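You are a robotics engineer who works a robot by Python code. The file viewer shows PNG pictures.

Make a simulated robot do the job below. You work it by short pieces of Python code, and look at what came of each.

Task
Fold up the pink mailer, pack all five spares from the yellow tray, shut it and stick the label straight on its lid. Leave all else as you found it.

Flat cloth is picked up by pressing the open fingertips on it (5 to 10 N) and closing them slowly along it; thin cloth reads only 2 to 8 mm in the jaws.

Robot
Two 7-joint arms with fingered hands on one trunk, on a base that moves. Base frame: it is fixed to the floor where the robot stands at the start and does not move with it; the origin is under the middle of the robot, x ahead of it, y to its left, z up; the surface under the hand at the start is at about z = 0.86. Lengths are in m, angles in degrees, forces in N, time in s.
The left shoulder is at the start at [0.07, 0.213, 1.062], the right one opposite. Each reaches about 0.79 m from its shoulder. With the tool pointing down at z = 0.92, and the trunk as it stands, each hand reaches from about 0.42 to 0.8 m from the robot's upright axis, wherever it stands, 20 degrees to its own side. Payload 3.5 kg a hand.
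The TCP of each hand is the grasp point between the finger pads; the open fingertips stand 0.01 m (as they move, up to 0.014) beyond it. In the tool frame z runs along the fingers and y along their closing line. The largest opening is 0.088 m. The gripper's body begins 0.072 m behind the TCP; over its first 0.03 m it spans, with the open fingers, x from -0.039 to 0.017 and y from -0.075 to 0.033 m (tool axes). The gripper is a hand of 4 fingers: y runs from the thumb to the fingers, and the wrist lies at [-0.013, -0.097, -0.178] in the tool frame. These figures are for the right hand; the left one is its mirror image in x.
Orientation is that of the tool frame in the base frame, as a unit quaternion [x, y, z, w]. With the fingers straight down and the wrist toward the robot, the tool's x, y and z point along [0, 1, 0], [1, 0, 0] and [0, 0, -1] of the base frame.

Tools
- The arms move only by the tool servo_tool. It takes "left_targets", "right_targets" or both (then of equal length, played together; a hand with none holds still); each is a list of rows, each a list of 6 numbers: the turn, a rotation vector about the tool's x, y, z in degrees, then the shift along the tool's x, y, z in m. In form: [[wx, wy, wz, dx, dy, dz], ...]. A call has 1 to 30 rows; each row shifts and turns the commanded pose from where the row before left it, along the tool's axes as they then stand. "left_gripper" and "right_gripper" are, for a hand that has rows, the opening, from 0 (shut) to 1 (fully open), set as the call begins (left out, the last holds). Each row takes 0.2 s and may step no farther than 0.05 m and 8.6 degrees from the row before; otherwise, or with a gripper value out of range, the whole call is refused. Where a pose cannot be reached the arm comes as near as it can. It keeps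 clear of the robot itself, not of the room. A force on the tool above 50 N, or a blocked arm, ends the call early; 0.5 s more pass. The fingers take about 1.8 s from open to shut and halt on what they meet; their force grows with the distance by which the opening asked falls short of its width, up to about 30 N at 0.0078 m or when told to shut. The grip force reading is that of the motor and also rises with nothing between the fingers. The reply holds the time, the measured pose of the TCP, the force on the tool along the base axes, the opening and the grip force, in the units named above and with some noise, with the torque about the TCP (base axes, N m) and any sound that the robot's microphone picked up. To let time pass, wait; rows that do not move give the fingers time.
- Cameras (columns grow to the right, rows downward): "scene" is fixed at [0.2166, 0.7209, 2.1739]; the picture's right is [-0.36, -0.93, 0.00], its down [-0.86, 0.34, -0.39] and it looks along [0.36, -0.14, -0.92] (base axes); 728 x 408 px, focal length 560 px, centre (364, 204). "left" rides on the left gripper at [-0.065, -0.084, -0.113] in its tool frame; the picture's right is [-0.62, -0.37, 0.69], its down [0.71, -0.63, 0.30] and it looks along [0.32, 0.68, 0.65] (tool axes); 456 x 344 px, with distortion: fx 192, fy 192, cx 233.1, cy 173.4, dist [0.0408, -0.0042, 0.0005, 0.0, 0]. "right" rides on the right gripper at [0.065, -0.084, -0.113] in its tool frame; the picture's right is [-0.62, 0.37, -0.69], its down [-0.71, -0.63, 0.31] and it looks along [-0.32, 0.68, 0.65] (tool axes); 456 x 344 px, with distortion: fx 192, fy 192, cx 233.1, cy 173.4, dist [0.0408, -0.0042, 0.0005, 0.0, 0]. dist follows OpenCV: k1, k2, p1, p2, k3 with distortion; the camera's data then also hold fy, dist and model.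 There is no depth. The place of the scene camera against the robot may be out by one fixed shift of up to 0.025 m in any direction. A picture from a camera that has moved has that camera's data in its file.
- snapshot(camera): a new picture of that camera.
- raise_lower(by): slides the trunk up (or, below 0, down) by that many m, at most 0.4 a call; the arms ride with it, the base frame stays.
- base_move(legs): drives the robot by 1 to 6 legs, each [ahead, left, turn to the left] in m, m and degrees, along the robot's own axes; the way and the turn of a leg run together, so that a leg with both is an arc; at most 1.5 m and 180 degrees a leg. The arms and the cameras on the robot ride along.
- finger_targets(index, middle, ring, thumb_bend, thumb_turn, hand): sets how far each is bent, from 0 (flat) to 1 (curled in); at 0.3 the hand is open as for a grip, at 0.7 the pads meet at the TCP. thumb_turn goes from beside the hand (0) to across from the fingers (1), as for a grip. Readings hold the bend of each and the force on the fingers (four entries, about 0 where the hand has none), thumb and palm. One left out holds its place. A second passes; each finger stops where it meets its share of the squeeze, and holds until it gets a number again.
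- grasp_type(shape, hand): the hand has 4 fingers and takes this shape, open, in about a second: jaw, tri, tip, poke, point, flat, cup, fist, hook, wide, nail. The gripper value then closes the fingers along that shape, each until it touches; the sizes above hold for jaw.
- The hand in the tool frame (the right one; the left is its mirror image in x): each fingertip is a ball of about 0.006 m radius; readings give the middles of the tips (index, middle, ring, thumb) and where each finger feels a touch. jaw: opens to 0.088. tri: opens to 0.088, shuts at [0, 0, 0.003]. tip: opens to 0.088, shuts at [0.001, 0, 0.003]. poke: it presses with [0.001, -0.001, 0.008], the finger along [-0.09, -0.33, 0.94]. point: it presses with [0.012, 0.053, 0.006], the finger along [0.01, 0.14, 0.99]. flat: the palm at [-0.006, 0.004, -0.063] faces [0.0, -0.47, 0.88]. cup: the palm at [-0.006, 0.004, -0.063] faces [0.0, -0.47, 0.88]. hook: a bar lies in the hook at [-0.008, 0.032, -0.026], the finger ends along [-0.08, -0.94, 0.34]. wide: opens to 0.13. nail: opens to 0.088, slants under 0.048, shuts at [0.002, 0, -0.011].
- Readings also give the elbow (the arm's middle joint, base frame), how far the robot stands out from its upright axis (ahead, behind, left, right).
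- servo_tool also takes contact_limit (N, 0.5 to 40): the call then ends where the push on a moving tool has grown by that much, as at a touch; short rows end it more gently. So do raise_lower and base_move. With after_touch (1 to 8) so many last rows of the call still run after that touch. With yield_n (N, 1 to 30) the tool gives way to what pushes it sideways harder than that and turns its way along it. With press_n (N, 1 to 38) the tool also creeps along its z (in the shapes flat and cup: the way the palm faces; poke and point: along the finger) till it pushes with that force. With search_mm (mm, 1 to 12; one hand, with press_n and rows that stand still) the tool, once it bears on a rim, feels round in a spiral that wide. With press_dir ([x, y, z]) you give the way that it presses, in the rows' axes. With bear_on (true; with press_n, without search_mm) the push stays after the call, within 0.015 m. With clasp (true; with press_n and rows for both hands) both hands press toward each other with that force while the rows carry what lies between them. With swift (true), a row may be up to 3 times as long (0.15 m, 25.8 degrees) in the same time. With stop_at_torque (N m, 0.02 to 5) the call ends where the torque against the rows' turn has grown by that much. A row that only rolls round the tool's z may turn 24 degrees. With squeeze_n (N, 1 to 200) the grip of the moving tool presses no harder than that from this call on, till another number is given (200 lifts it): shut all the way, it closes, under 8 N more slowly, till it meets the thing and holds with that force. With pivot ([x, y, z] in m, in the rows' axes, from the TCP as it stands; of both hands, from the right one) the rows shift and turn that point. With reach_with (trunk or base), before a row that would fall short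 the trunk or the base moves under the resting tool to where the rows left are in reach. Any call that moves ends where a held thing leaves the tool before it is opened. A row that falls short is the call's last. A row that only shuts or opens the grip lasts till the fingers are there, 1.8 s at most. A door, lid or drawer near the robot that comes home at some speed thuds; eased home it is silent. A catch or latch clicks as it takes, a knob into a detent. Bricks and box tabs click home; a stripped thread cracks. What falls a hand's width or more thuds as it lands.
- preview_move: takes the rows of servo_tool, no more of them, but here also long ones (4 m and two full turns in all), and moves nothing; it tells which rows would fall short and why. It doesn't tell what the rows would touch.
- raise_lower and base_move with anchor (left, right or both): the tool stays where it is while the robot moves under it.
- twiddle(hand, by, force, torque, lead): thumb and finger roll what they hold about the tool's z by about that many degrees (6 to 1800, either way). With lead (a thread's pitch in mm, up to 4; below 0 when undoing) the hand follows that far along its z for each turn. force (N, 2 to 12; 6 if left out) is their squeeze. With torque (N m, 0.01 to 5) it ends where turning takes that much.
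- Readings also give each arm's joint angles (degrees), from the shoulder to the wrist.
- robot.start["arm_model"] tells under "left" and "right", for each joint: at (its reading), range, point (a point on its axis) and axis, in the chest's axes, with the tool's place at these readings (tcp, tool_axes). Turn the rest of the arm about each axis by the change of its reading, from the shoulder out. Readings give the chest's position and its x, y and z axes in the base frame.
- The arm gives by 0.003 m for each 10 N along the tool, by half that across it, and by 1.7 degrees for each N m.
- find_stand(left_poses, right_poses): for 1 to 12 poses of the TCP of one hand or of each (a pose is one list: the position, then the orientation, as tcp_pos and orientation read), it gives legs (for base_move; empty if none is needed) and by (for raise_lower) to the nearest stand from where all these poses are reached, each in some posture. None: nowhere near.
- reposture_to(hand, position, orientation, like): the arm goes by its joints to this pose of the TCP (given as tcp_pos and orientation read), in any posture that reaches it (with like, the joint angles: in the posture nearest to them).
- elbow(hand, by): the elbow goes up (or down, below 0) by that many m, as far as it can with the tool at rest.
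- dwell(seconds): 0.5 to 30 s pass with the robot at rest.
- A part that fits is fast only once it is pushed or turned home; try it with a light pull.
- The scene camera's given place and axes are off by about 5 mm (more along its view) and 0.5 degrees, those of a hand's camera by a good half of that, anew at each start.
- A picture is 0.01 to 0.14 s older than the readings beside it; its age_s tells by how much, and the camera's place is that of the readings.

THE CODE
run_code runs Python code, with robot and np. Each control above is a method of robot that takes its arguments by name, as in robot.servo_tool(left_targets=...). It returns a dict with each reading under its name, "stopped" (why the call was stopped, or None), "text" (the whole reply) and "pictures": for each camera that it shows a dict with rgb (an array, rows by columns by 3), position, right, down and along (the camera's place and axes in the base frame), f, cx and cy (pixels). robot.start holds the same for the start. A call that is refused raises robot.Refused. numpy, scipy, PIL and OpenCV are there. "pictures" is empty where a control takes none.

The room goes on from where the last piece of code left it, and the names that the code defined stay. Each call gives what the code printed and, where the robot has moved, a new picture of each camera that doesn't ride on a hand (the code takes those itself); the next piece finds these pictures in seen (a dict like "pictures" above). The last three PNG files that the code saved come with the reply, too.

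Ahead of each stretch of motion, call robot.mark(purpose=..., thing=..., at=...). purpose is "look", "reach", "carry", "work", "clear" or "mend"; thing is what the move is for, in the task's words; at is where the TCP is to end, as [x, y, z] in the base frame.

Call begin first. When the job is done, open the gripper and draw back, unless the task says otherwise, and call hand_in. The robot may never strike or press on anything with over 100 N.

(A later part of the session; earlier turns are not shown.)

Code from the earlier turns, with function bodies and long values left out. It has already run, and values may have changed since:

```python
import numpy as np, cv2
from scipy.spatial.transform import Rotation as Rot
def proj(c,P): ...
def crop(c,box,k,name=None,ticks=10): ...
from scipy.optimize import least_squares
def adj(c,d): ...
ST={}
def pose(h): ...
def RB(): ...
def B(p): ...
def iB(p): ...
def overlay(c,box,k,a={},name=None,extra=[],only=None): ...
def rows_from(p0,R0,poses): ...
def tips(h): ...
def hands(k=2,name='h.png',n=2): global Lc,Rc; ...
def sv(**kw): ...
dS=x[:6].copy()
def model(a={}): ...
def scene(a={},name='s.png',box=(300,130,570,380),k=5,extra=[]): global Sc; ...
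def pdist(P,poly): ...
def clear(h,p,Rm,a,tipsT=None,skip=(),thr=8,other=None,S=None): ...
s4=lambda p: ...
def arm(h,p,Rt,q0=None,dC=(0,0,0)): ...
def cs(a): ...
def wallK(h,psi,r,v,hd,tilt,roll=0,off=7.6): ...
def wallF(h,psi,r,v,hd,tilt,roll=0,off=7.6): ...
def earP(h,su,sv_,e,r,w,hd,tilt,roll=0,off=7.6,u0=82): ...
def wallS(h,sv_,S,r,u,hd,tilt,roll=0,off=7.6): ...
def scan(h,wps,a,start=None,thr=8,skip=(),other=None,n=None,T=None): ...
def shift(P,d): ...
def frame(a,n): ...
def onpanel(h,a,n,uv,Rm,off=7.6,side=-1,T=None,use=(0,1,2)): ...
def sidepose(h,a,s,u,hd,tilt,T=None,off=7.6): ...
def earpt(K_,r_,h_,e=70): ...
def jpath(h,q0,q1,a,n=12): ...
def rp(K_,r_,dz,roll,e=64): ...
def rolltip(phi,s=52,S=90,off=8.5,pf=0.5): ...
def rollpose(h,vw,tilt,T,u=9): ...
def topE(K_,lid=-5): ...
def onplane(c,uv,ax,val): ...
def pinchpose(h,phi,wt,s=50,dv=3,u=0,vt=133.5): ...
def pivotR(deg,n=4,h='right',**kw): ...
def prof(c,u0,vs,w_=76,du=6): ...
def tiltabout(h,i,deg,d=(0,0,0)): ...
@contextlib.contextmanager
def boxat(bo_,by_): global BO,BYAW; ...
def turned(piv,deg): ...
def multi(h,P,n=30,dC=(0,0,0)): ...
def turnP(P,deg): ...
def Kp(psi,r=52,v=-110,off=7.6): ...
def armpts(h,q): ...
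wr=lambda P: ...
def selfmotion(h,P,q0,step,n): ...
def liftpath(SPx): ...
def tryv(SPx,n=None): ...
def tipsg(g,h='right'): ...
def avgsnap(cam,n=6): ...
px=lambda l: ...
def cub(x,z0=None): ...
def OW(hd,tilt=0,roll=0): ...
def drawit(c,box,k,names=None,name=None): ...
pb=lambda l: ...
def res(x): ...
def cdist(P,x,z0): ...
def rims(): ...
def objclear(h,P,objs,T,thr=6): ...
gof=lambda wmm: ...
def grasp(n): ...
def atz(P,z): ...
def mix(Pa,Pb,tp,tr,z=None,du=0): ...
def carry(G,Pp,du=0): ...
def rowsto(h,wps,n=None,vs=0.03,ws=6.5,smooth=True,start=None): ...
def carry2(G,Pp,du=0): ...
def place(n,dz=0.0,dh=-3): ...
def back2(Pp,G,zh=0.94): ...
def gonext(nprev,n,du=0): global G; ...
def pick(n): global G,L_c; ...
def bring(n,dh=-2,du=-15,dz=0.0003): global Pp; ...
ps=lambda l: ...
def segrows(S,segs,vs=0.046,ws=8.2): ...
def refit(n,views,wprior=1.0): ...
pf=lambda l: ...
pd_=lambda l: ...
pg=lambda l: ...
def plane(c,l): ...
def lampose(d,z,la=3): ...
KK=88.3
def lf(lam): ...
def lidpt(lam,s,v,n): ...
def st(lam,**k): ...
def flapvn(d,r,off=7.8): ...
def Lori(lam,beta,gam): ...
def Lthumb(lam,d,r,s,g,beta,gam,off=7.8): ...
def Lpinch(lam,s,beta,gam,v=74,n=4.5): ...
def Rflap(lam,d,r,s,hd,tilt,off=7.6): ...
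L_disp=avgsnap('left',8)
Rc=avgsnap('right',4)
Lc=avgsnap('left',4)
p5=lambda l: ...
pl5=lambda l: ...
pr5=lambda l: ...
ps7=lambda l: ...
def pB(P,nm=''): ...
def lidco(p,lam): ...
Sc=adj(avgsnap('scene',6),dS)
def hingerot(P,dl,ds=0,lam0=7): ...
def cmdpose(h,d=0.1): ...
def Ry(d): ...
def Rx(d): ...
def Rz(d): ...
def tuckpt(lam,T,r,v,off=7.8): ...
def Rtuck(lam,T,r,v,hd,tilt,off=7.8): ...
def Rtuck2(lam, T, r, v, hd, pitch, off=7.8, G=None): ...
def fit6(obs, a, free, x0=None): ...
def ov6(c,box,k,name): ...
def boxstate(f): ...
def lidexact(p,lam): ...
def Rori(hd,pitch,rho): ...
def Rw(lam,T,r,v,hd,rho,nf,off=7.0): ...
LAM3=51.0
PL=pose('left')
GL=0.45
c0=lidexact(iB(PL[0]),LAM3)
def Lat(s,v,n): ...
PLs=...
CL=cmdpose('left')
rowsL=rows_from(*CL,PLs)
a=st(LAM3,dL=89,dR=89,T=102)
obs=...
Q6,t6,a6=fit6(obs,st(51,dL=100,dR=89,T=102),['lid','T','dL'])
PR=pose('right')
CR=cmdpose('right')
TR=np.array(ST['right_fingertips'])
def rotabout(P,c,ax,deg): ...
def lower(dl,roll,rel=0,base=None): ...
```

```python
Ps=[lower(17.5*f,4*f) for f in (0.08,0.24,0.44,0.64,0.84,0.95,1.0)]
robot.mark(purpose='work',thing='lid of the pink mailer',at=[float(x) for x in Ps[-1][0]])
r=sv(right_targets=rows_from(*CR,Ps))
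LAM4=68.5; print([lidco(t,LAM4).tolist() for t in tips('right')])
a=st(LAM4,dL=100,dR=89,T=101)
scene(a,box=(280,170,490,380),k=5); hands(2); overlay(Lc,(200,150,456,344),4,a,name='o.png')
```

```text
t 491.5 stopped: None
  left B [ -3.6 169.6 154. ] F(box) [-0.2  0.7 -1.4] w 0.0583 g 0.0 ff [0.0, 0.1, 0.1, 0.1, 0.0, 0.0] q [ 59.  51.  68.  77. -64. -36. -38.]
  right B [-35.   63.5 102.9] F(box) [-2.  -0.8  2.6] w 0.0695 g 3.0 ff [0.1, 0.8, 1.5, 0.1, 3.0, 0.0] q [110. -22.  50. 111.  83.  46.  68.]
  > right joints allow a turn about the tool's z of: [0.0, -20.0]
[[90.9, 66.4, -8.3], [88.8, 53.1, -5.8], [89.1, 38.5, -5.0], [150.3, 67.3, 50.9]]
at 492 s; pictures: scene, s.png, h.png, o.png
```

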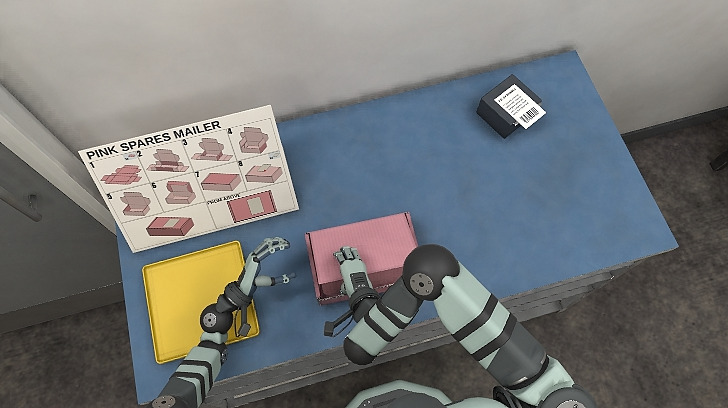

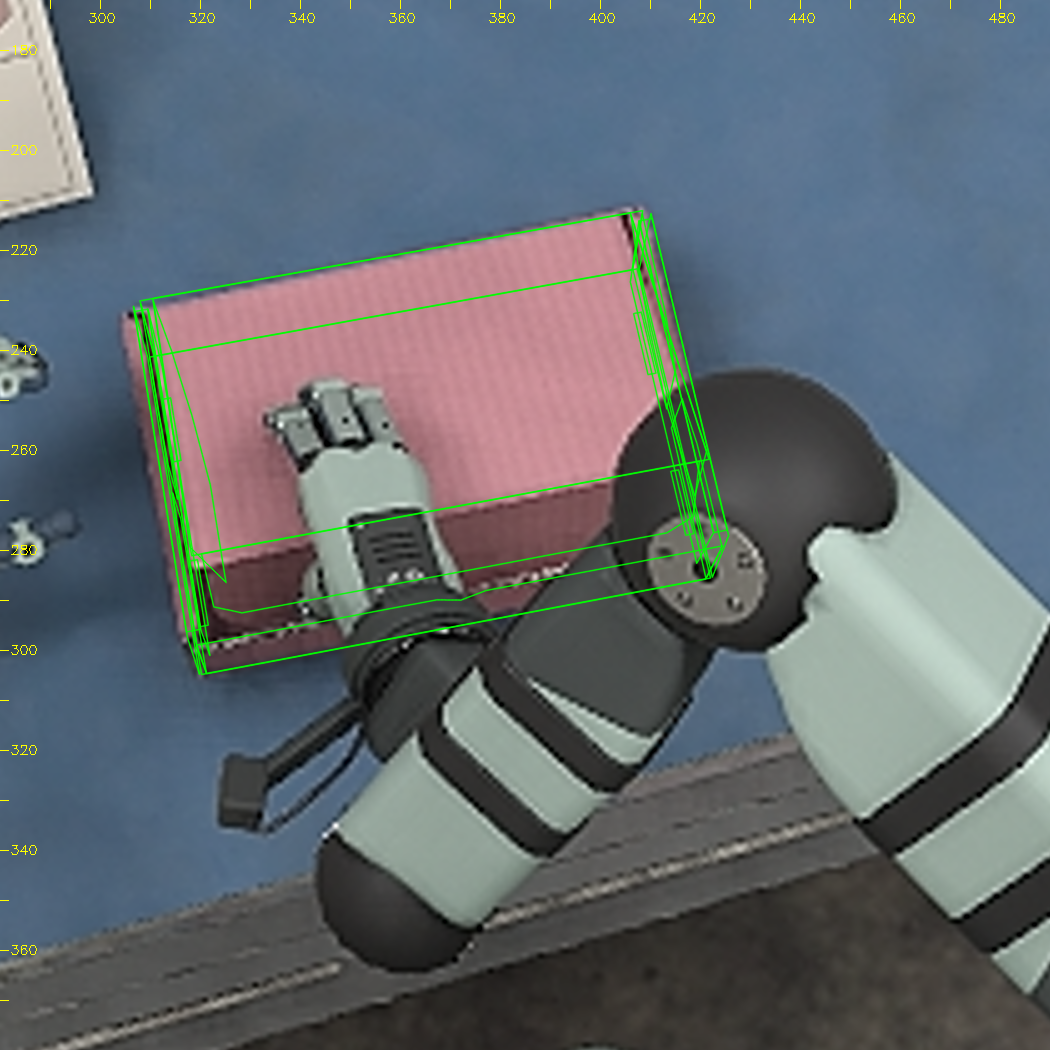

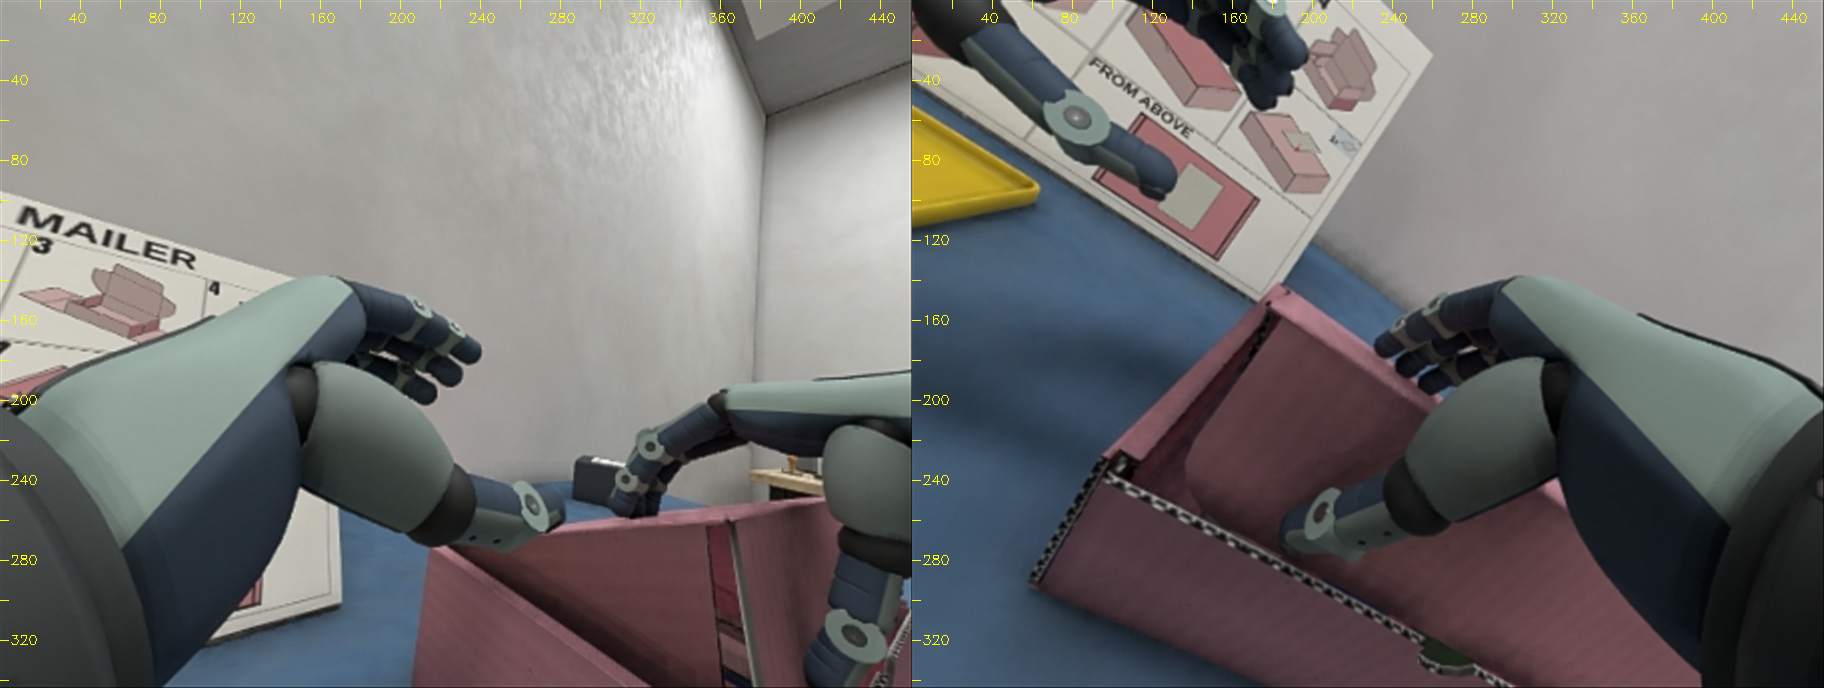

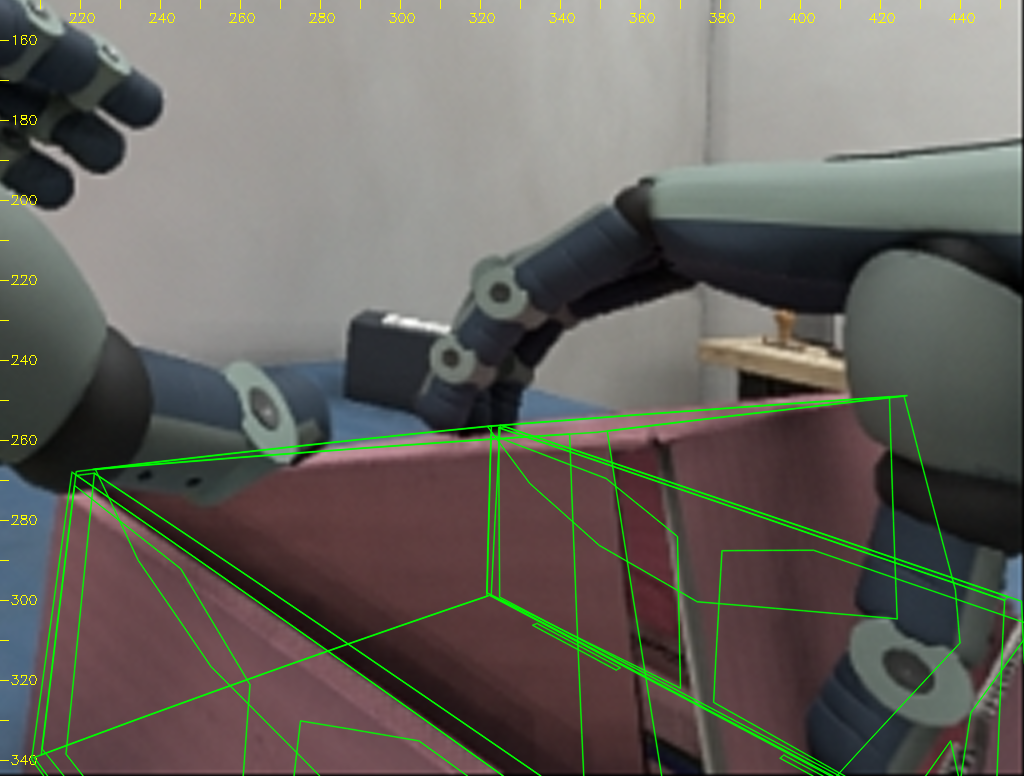

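```python
overlay(Rc,(60,120,330,344),5,a,name='o.png',only=('F','T','lid','SL')); crop(Rc,(60,120,330,344),5,'o2.png')
M=model(a); print(np.round(M['T']),np.round(M['F']))
```

```text
[[ -59. -112.  132.]
 [ -69. -112.   76.]
 [ -72. -100.   64.]
 [ -72.  100.   64.]
 [ -69.  112.   76.]
 [ -59.  112.  132.]] [[ -82. -123.    0.]
 [ -85. -123.   74.]
 [ -85.  -12.   74.]
 [ -84.    0.   62.]
 [ -85.   12.   74.]
 [ -85.  123.   74.]
 [ -82.  123.    0.]]
at 492 s; pictures: o.png, o2.png
```

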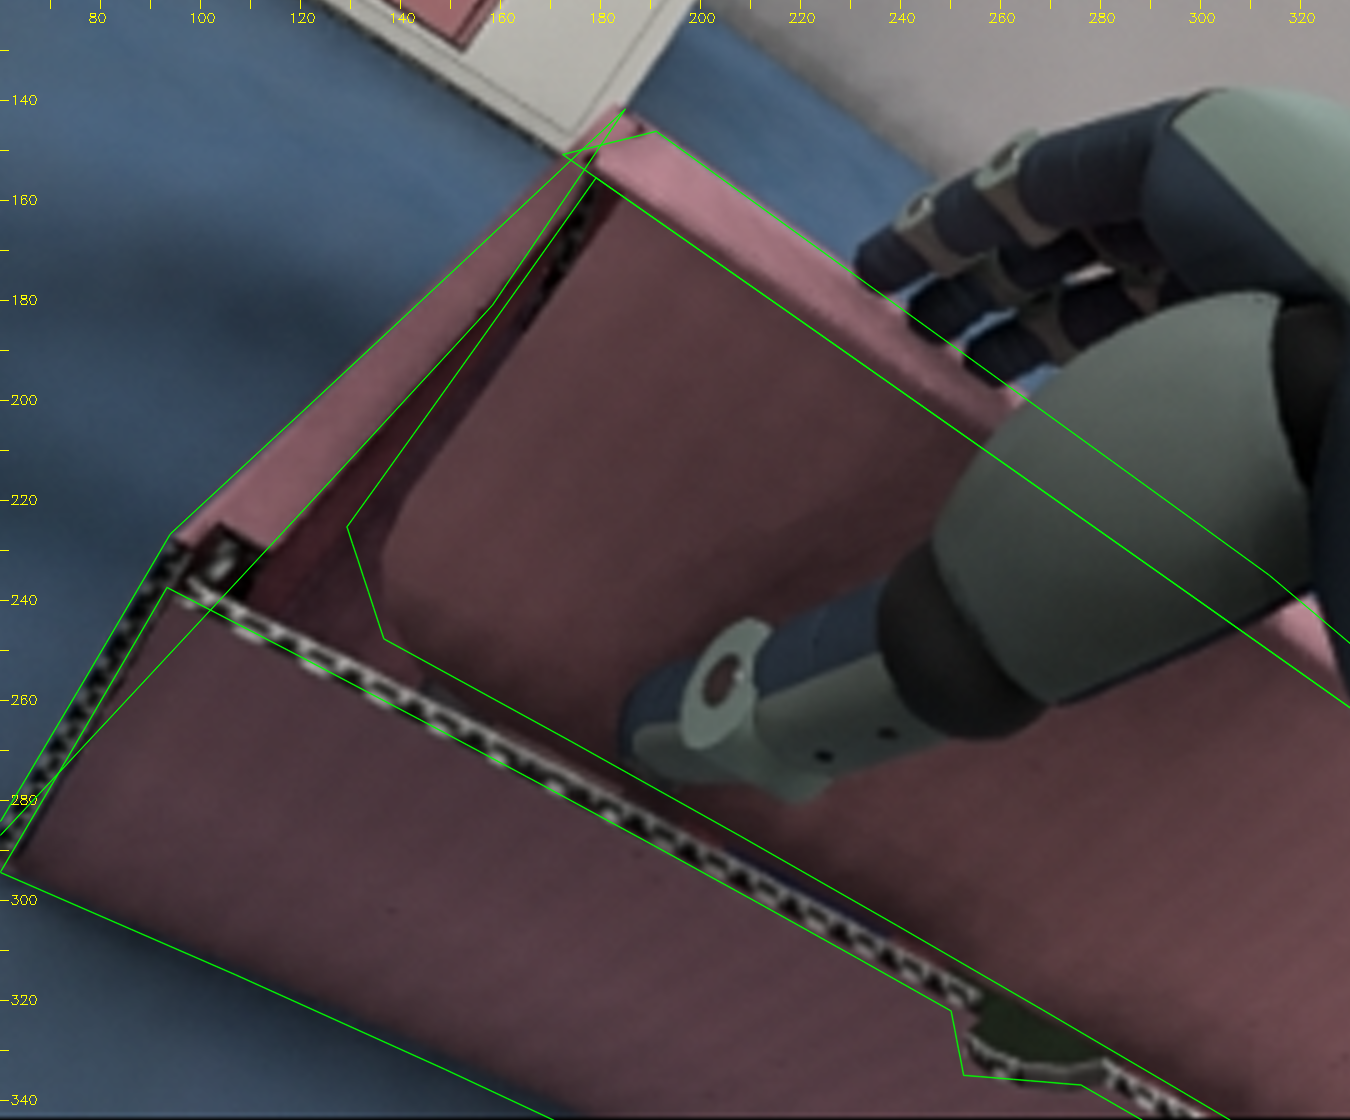

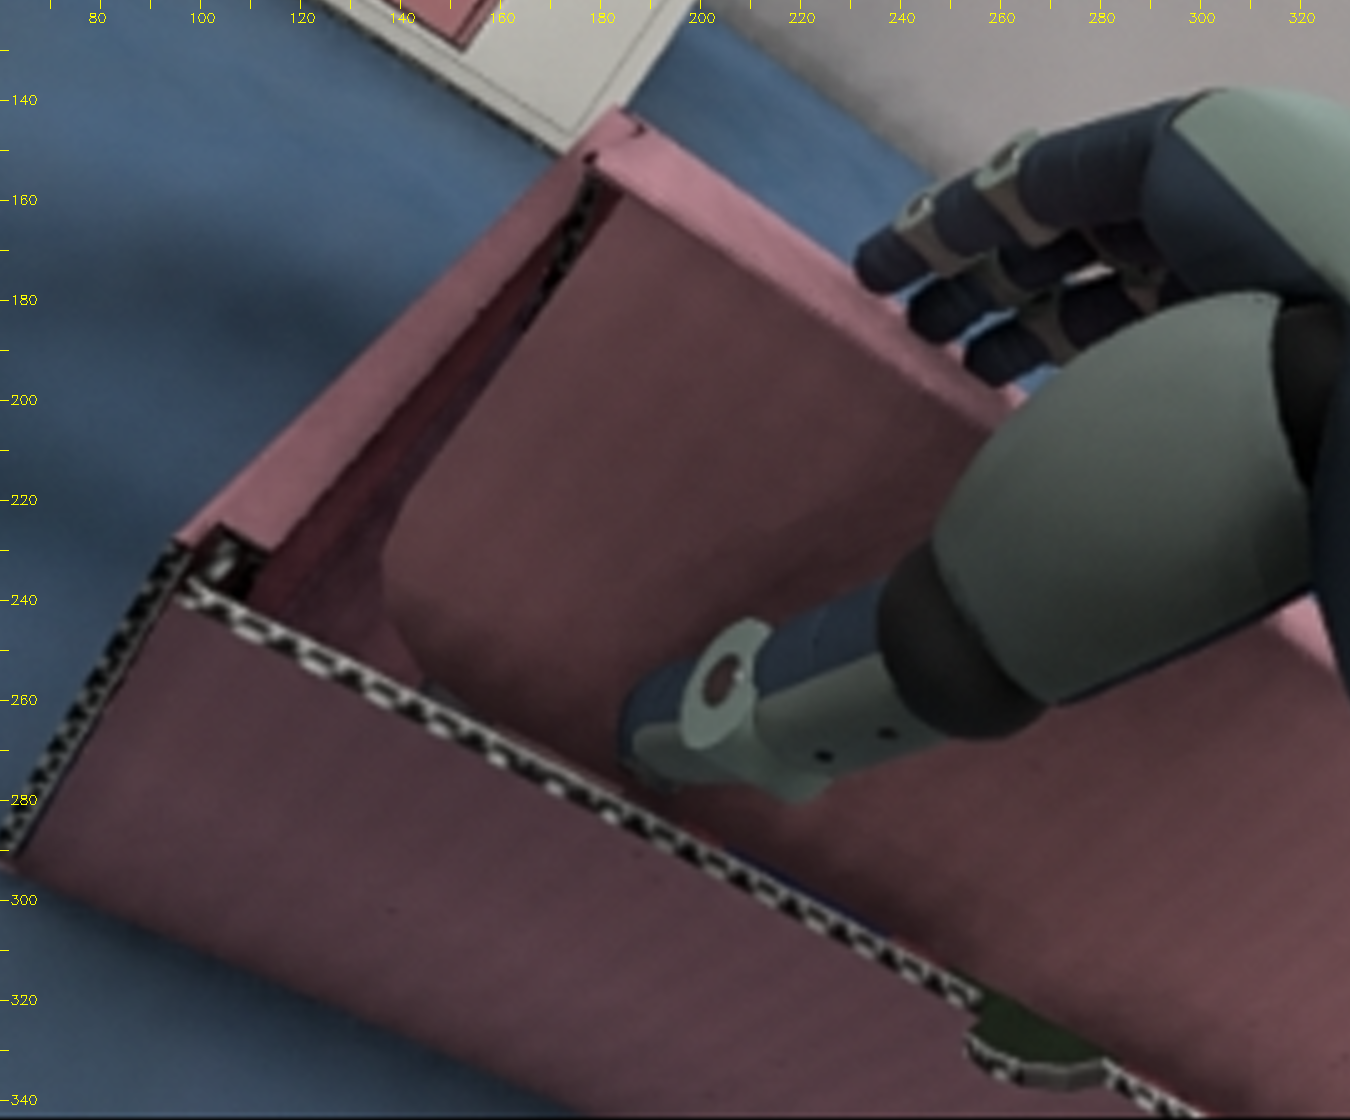

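```python
CR=cmdpose('right'); TR=np.array(ST['right_fingertips'])
Ps=[lower(dl,ro,rel) for dl,ro,rel in [(1.2,0,2),(3.5,-1,7),(6.5,-2,15),(10,-3,23),(13.5,-4,31),(17,-5,39),(19.5,-5,44),(20.5,-5,46)]]
for P,dl in zip(Ps,(1.2,3.5,6.5,10,13.5,17,19.5,20.5)):
    Tp=iB(P[0]+TR@P[1].T); print(round(LAM4+dl),np.round(Tp[3]),np.round(Tp[1]),clear('right',*P,st(LAM4+dl,dL=100,dR=89,T=90),tipsT=TR,thr=6,skip=('lid',)))
rows=rows_from(*CR,Ps); t=robot.preview_move(right_targets=rows)['text']; assert 'every row is in reach' in t,t
robot.mark(purpose='work',thing='lid of the pink mailer (shut it)',at=[float(x) for x in Ps[-1][0]])
r=sv(right_targets=rows)
print(np.round(tips('right'),1))
a=st(88,dL=100,dR=89,T=85)
scene(a,box=(280,170,490,380),k=5); hands(2)
```

```text
70 [-75.  67.  82.] [  3.  53. 111.] {'F:th': 5, 'T:th': -7}
72 [-78.  67.  82.] [  2.  53. 108.] {'F:th': 4, 'T:th': -5}
75 [-81.  67.  85.] [  1.  53. 103.] {'F:th': 5, 'T:th': 1}
78 [-84.  67.  86.] [-1. 53. 98.] {'F:th': 5, 'T:th': 5}
82 [-86.  67.  87.] [-2. 53. 92.] {}
86 [-87.  67.  89.] [-3. 53. 86.] {}
88 [-87.  67.  88.] [-3. 53. 83.] {}
89 [-87.  67.  88.] [-4. 53. 81.] {}
t 493.8 stopped: stopped in row 8 (right hand): the held thing left the tool; the commanded pose is now the measured one
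  left B [ -3.2 170.  153.6] F(box) [-0.6 -0.   0.4] w 0.0583 g 0.1 ff [0.1, 0.0, 0.1, 0.0, 0.0, 0.0] q [ 59.  51.  68.  78. -64. -36. -38.]
  right B [-39.2  65.6  89.2] F(box) [-0.  -0.3 -0.7] w 0.0664 g 0.0 ff [0.1, 0.0, 0.0, 0.0, 0.1, 0.0] q [112.  -7.  58. 104.  62.  21.  33.]
  > right joints allow a turn about the tool's z of: [40.0, -220.0]
  > stopped in row 8 (right hand): the held thing left the tool; the commanded pose is now the measured one
[[  1.3  68.3  83.6]
 [  0.5  54.3  83. ]
 [ -0.9  40.1  83.7]
 [-79.5  68.2  88.5]]
at 494 s; pictures: scene, s.png, h.png
```

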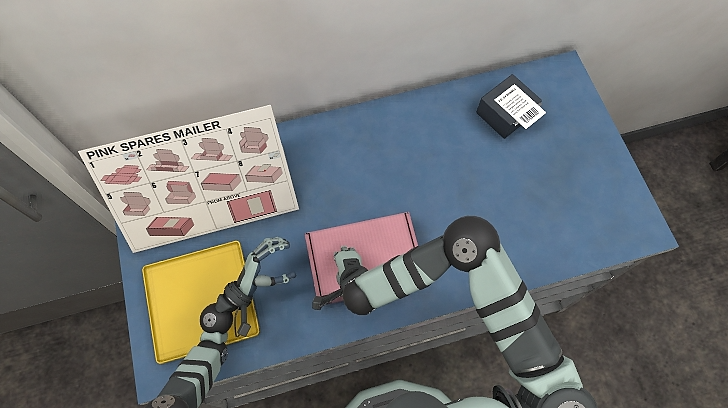

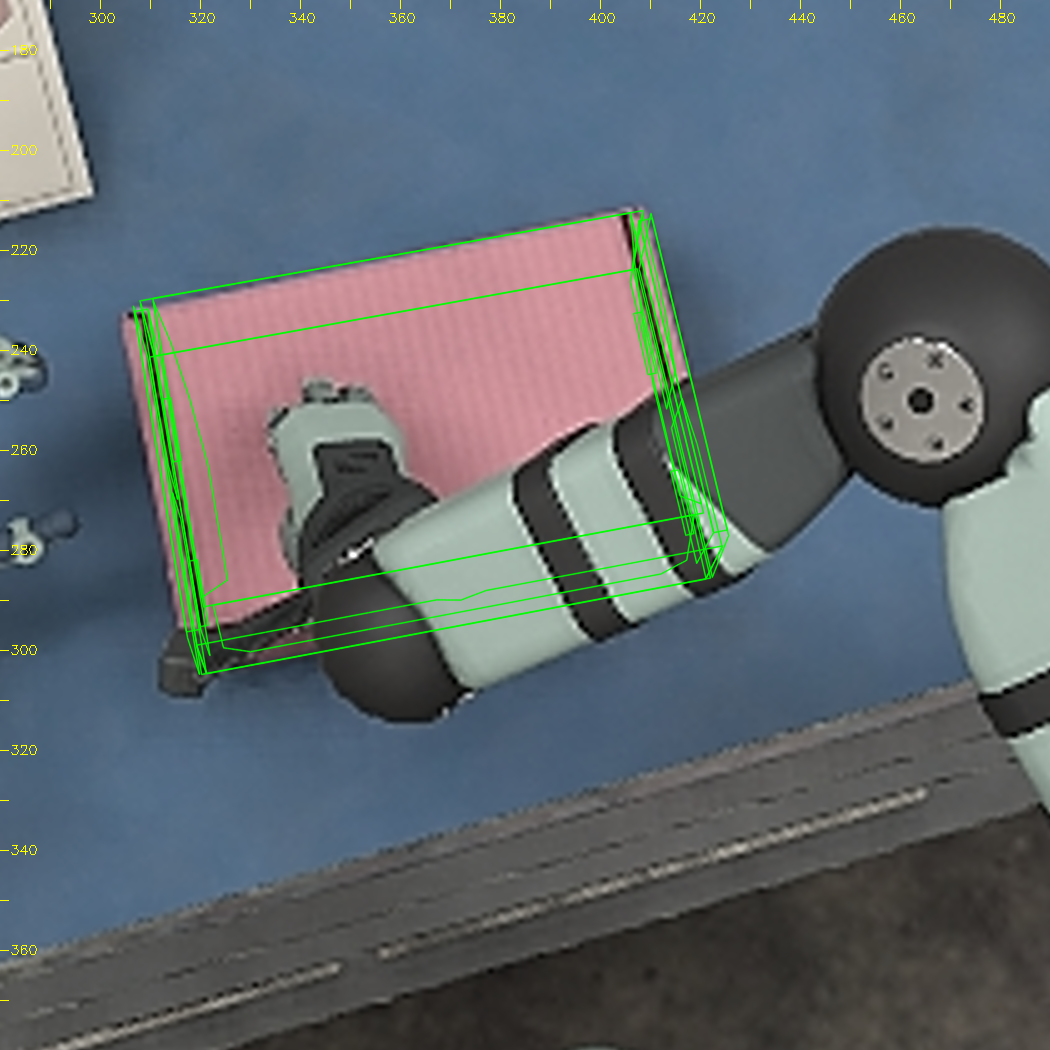

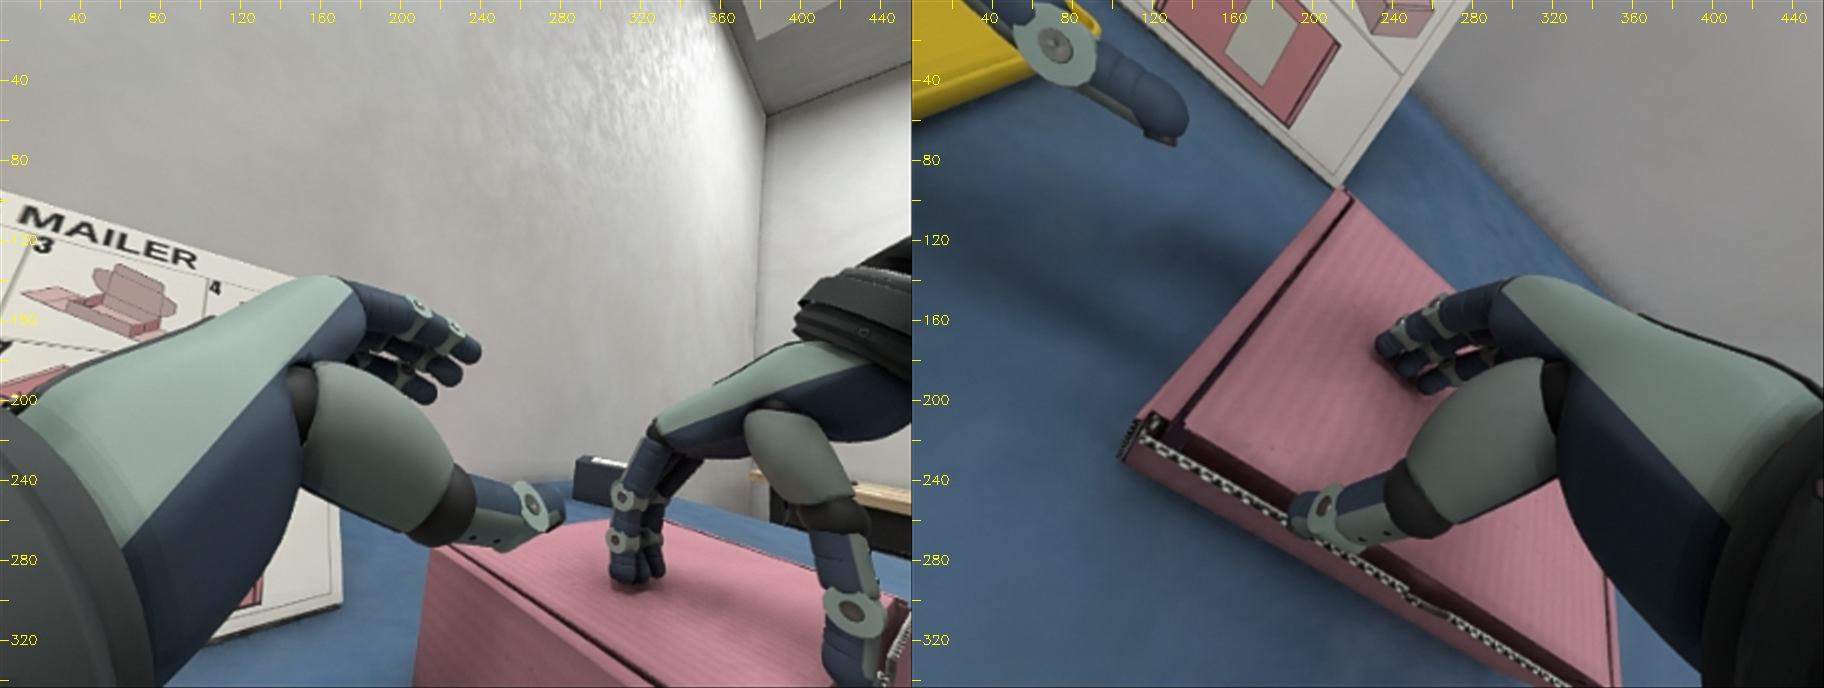

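```python
pd=pose('right')[1].T@np.array([0,0,-1.])
robot.mark(purpose='work',thing='lid of the pink mailer (press it home)',at=[float(x) for x in pose('right')[0]-[0,0,0.005]])
r=sv(right_targets=[[0,0,0,0,0,0]]*4,press_n=7,press_dir=[float(x) for x in pd])
print(np.round(tips('right'),1),ST['right_touch'])
p,Rm=pose('right'); print(r['text'])
hands(2)
```

```text
t 494.8 stopped: None
  left B [ -3.5 169.6 153.8] F(box) [-0.1  0.1 -0.5] w 0.0583 g 0.1 ff [0.0, 0.0, 0.0, 0.0, 0.0, 0.0] q [ 59.  51.  68.  77. -64. -36. -38.]
  right B [-39.9  64.5  85.4] F(box) [ 0.1 -0.7  5. ] w 0.0661 g 0.1 ff [0.0, 4.5, 0.0, 0.0, 0.0, 0.1] q [111.  -7.  58. 104.  62.  21.  33.]
  > right joints allow a turn about the tool's z of: [50.0, -220.0]
[[  0.6  67.1  80. ]
 [ -0.9  53.6  79.4]
 [ -1.7  38.9  80.1]
 [-80.2  67.2  84.6]] [None, [-0.0131, 0.0408, 0.0103], None, None]
time: 494.8
left_tcp_pos: [0.5933, 0.7315, 1.0168]
left_orientation: [0.692, 0.281, -0.294, 0.596]
left_ft_force: [-0.1, 0.1, -0.5]
left_mean force: [-0.23, -0.5, -0.32]
left_wrist_torque: [0.0, -0.01, 0.01]
left_width: 0.0583
left_grip_force: 0.1
left_shape: wide
left_bend: [0.43, 0.43, 0.43, 0.44, 0.99]
left_finger forces: [0.0, 0.0, 0.0, 0.0, 0.0, 0.0]
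left_fingertips: [[-0.005, 0.0358, 0.004], [0.0083, 0.0348, 0.0026], [0.0231, 0.0363, -0.0002], [-0.0007, -0.0353, 0.0021]]
left_joint angles: [59.0, 50.9, 67.9, 77.4, -64.2, -35.6, -38.2]
left_elbow: [0.3543, 1.0298, 1.1184]
right_tcp_pos: [0.5379, 0.6351, 0.9484]
right_orientation: [0.792, 0.605, 0.047, -0.063]
right_ft_force: [0.0, -0.7, 5.0]
right_mean force: [-0.26, -0.27, 2.77]
right_wrist_torque: [-0.1, -0.15, 0.0]
right_width: 0.0661
right_grip_force: 0.1
right_shape: wide
right_bend: [0.39, 0.39, 0.39, 0.42, 0.99]
right_finger forces: [0.0, 4.5, 0.0, 0.0, 0.0, 0.1]
right_fingertips: [[0.0049, 0.0404, 0.0045], [-0.0086, 0.0399, 0.003], [-0.023, 0.0402, 0.0001], [-0.0007, -0.0403, 0.0025]]
right_touch: [-, [-0.0131, 0.0408, 0.0103], -, -]
right_joint angles: [111.3, -7.1, 57.9, 104.0, 62.2, 21.4, 32.8]
right_elbow: [0.4029, 0.4461, 1.3255]
right joints allow a turn about the tool's z of: [50.0, -220.0]
trunk travel left (down, up): [-0.797, 0.043]
robot x, y, heading: [0.0765, 0.626, -5.4]
stands out: [0.568, 0.265, 0.497, 0.27]
chest position: [0.0785, 0.6297, 1.2328]
chest axes: [[0.9955, -0.0946, -0.0027], [0.0946, 0.9955, -0.0015], [0.0029, 0.0012, 1.0]]
at 495 s; pictures: scene, h.png
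```

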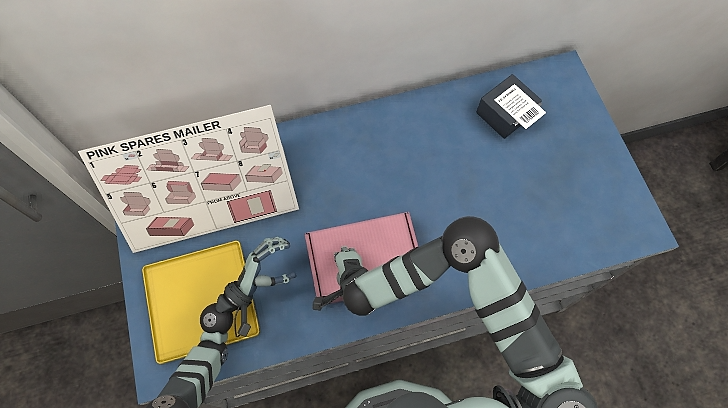

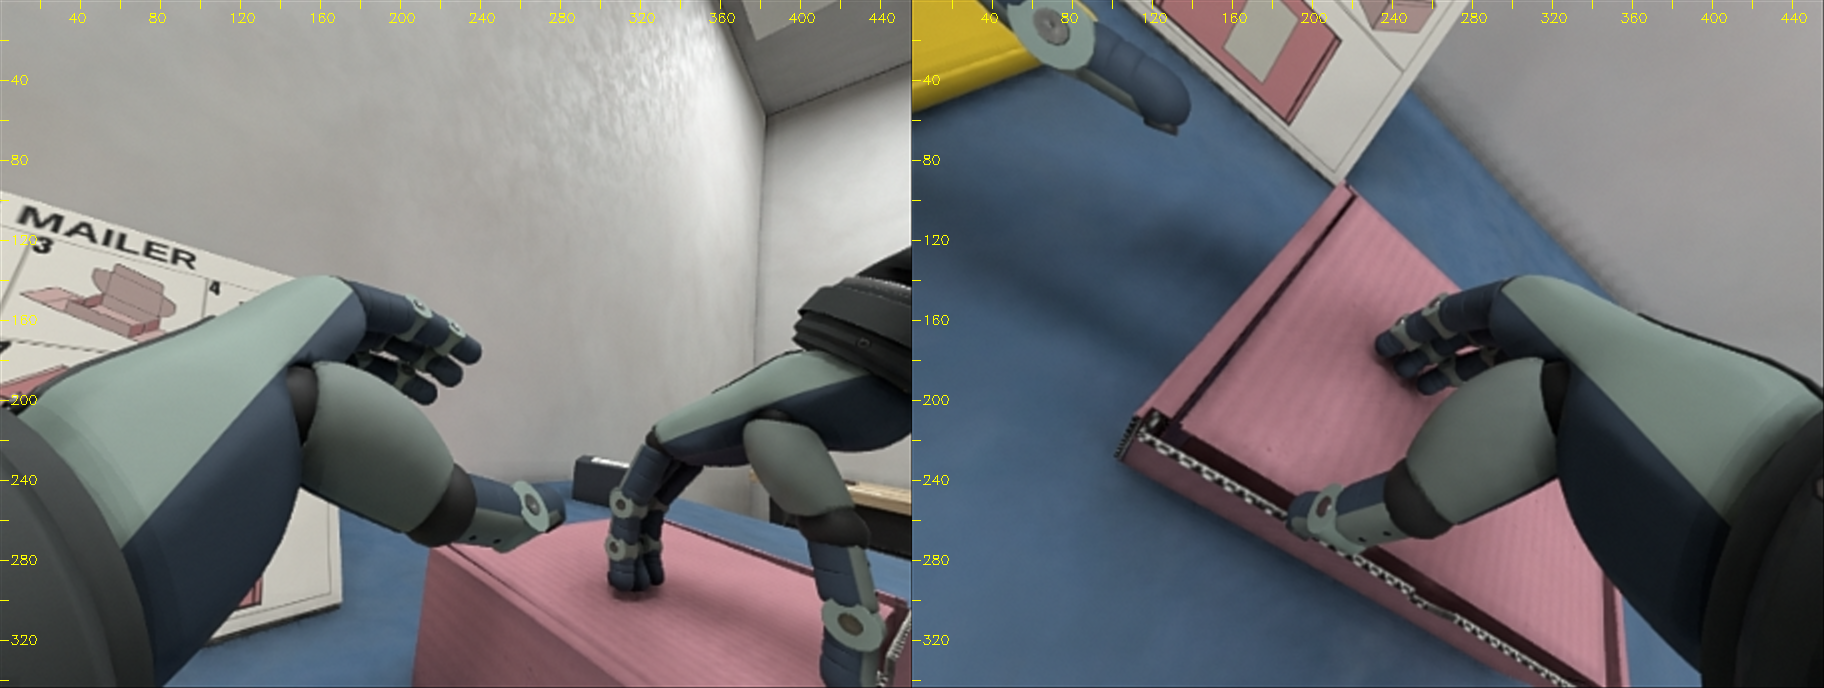

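```python
Sc=adj(avgsnap('scene',12),dS); L_now=avgsnap('left',8)
crop(Sc,(465,60,565,150),10,'c1.png')
crop(L_disp,(290,120,390,190),12,'c2.png')
crop(L_now,(275,215,335,260),16,'c3.png')
print(L_disp['position'],L_now['position'])
```

```text
[0.6511 0.7853 1.1219] [0.4964 0.853  1.0232]
at 495 s; pictures: c1.png, c2.png, c3.png
```

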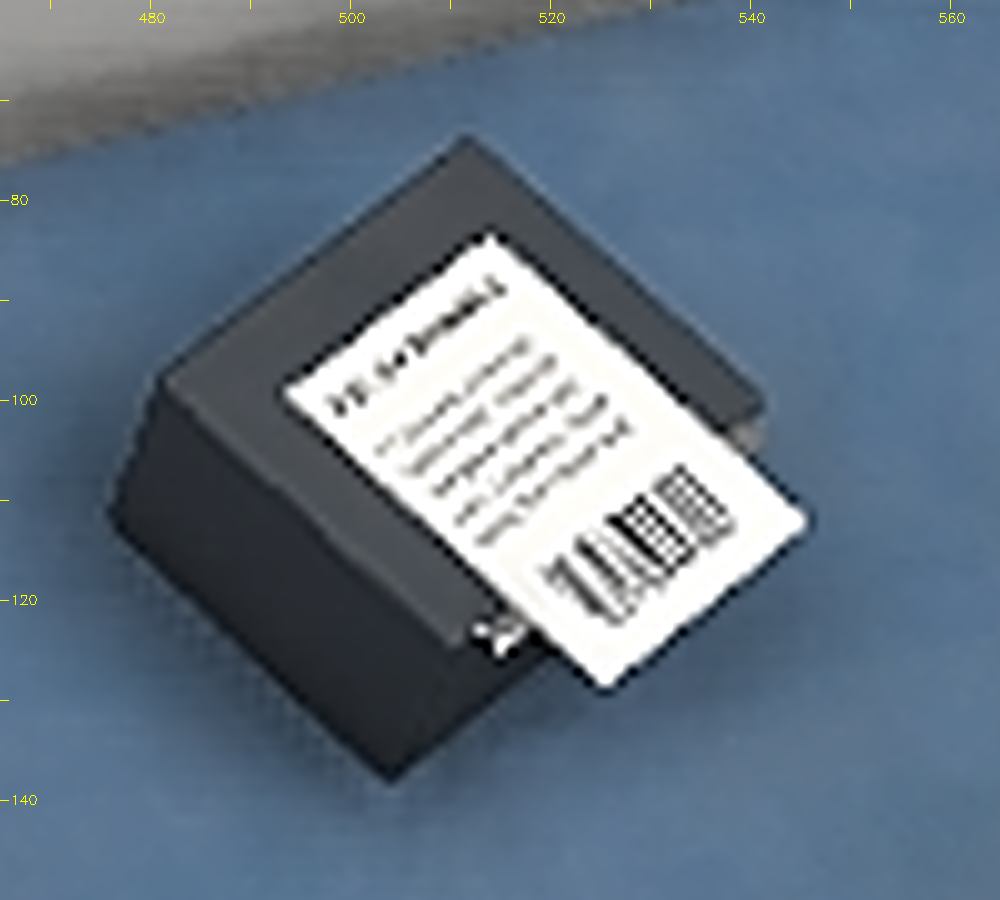

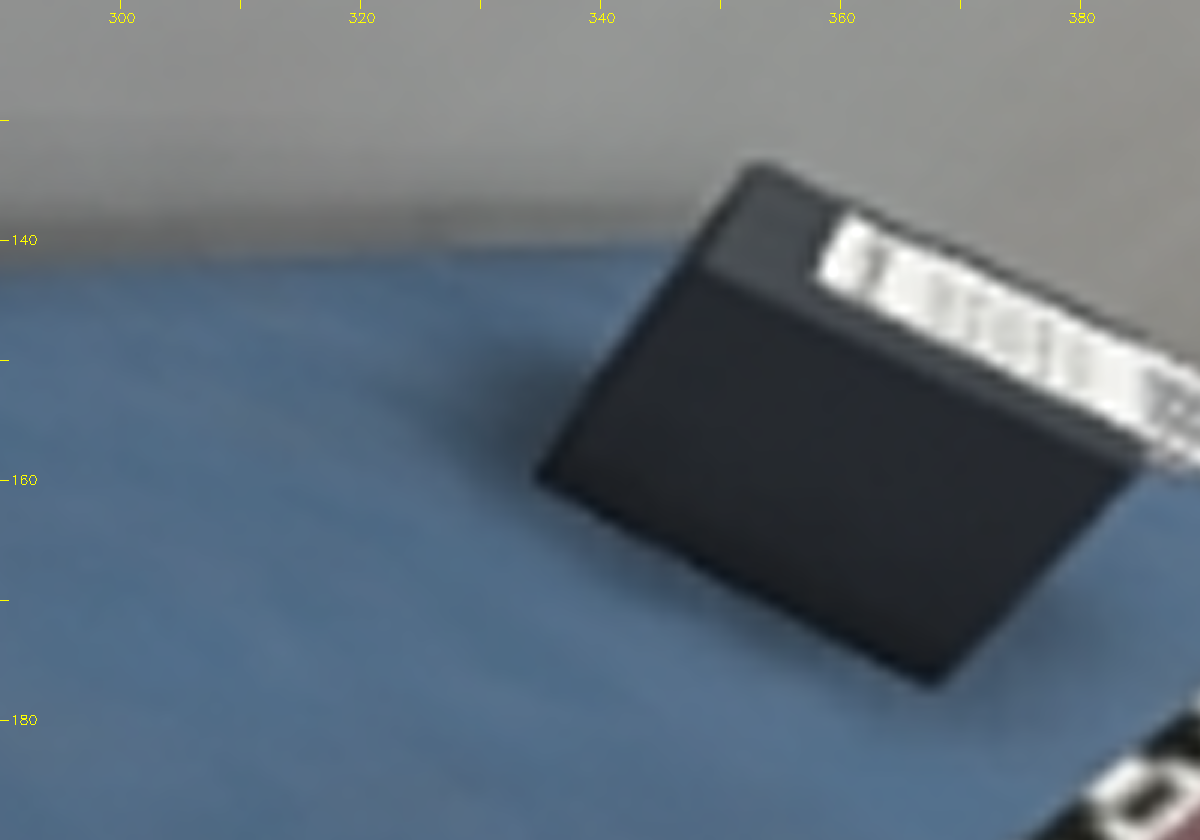

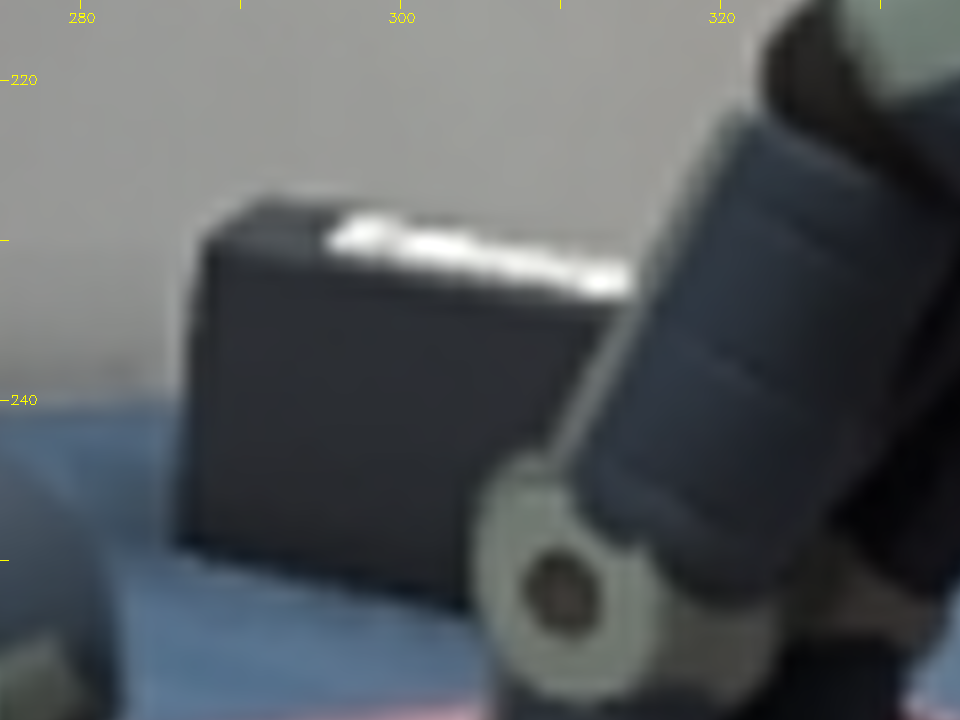

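```python
ZB=0.8605
def dpts(x):
    cx,cy,yaw,Ld,W,H,l0,l1,lw,dz,dv=x; Rm=Rz(yaw); f=lambda a,b,z:np.array([cx,cy,ZB])+Rm@np.array([a,b,z])/1000
    return dict(tbr=f(Ld,-W/2,H),tbl=f(Ld,W/2,H),tfl=f(0,W/2,H),tfr=f(0,-W/2,H),bbl=f(Ld,W/2,0),bfl=f(0,W/2,0),bfr=f(0,-W/2,0),bbr=f(Ld,-W/2,0),
        lbr=f(l1,dv-lw/2,H+dz),lbl=f(l1,dv+lw/2,H+dz),lfl=f(l0,dv+lw/2,H+dz),lfr=f(l0,dv-lw/2,H+dz))
oS=dict(tbr=(511.6,73.3),tbl=(480.8,97.8),tfl=(510.3,124.8),tfr=(541.5,100.5),bbl=(475.8,111),bfl=(504,138.5),lbr=(514,83.2),lbl=(493.1,99),lfl=(525.5,129.2),lfr=(546.3,112))
oL=dict(tbr=(353,133.2),tbl=(347.8,142),tfl=(385.3,158.7),bbl=(334.3,159.7),bfl=(367.8,177.5),lbr=(360.6,137.5),lbl=(357.8,143.3))
oN=dict(tbr=(292,227.3),tbl=(287.6,230),bbl=(286,249),lbr=(298,228.5),lbl=(295.3,230.3))
def res(x):
    P=dpts(np.r_[x[:9],1.5,0]); out=[]
    for c,o,sh in ((Sc,oS,np.zeros(2)),(L_disp,oL,x[9:11]),(L_now,oN,x[11:13])):
        for k,uv in o.items(): out+=list(proj(c,P[k])[0]+sh-np.array(uv))
    return np.r_[out,x[9:]*0.1]
o=least_squares(res,[0.79,0.0,24,110,110,70,-35,80,76,0,0,0,0]); DX=np.r_[o.x[:9],1.5,0]; print(np.round(o.x,4),np.round(o.fun,1))
DP=dpts(DX); print({k:np.round(v,4).tolist() for k,v in DP.items()})
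crop(L_disp,(340,120,420,190),12,'c2.png')
```

```text
[  0.7695   0.0289  18.1022 110.4407 116.7973  73.0859 -33.7449  83.519   78.7019   3.3771  -1.511    1.6787  -0.4385] [ 0.1  0.  -0.2 -0.9  0.3 -0.   0.2 -0.3 -0.3  0.7  0.   0.1  0.   0.1 -0.   0.3 -0.2 -0.1  0.   0.3  0.1  0.3  0.3 -0.8 -0.4  0.3  0.4 -0.1  0.1 -0.2 -0.3
  0.3 -0.2  0.1 -0.2  0.2  0.2 -0.3  0.1  0.  -0.3  0.2  0.2 -0.   0.3 -0.2  0.2 -0. ]
{'tbr': [0.8926, 0.0077, 0.9336], 'tbl': [0.8564, 0.1187, 0.9336], 'tfl': [0.7514, 0.0844, 0.9336], 'tfr': [0.7877, -0.0266, 0.9336], 'bbl': [0.8564, 0.1187, 0.8605], 'bfl': [0.7514, 0.0844, 0.8605], 'bfr': [0.7877, -0.0266, 0.8605], 'bbr': [0.8926, 0.0077, 0.8605], 'lbr': [0.8611, 0.0175, 0.9351], 'lbl': [0.8367, 0.0923, 0.9351], 'lfl': [0.7252, 0.0558, 0.9351], 'lfr': [0.7497, -0.019, 0.9351]}
at 495 s; pictures: c2.png
```

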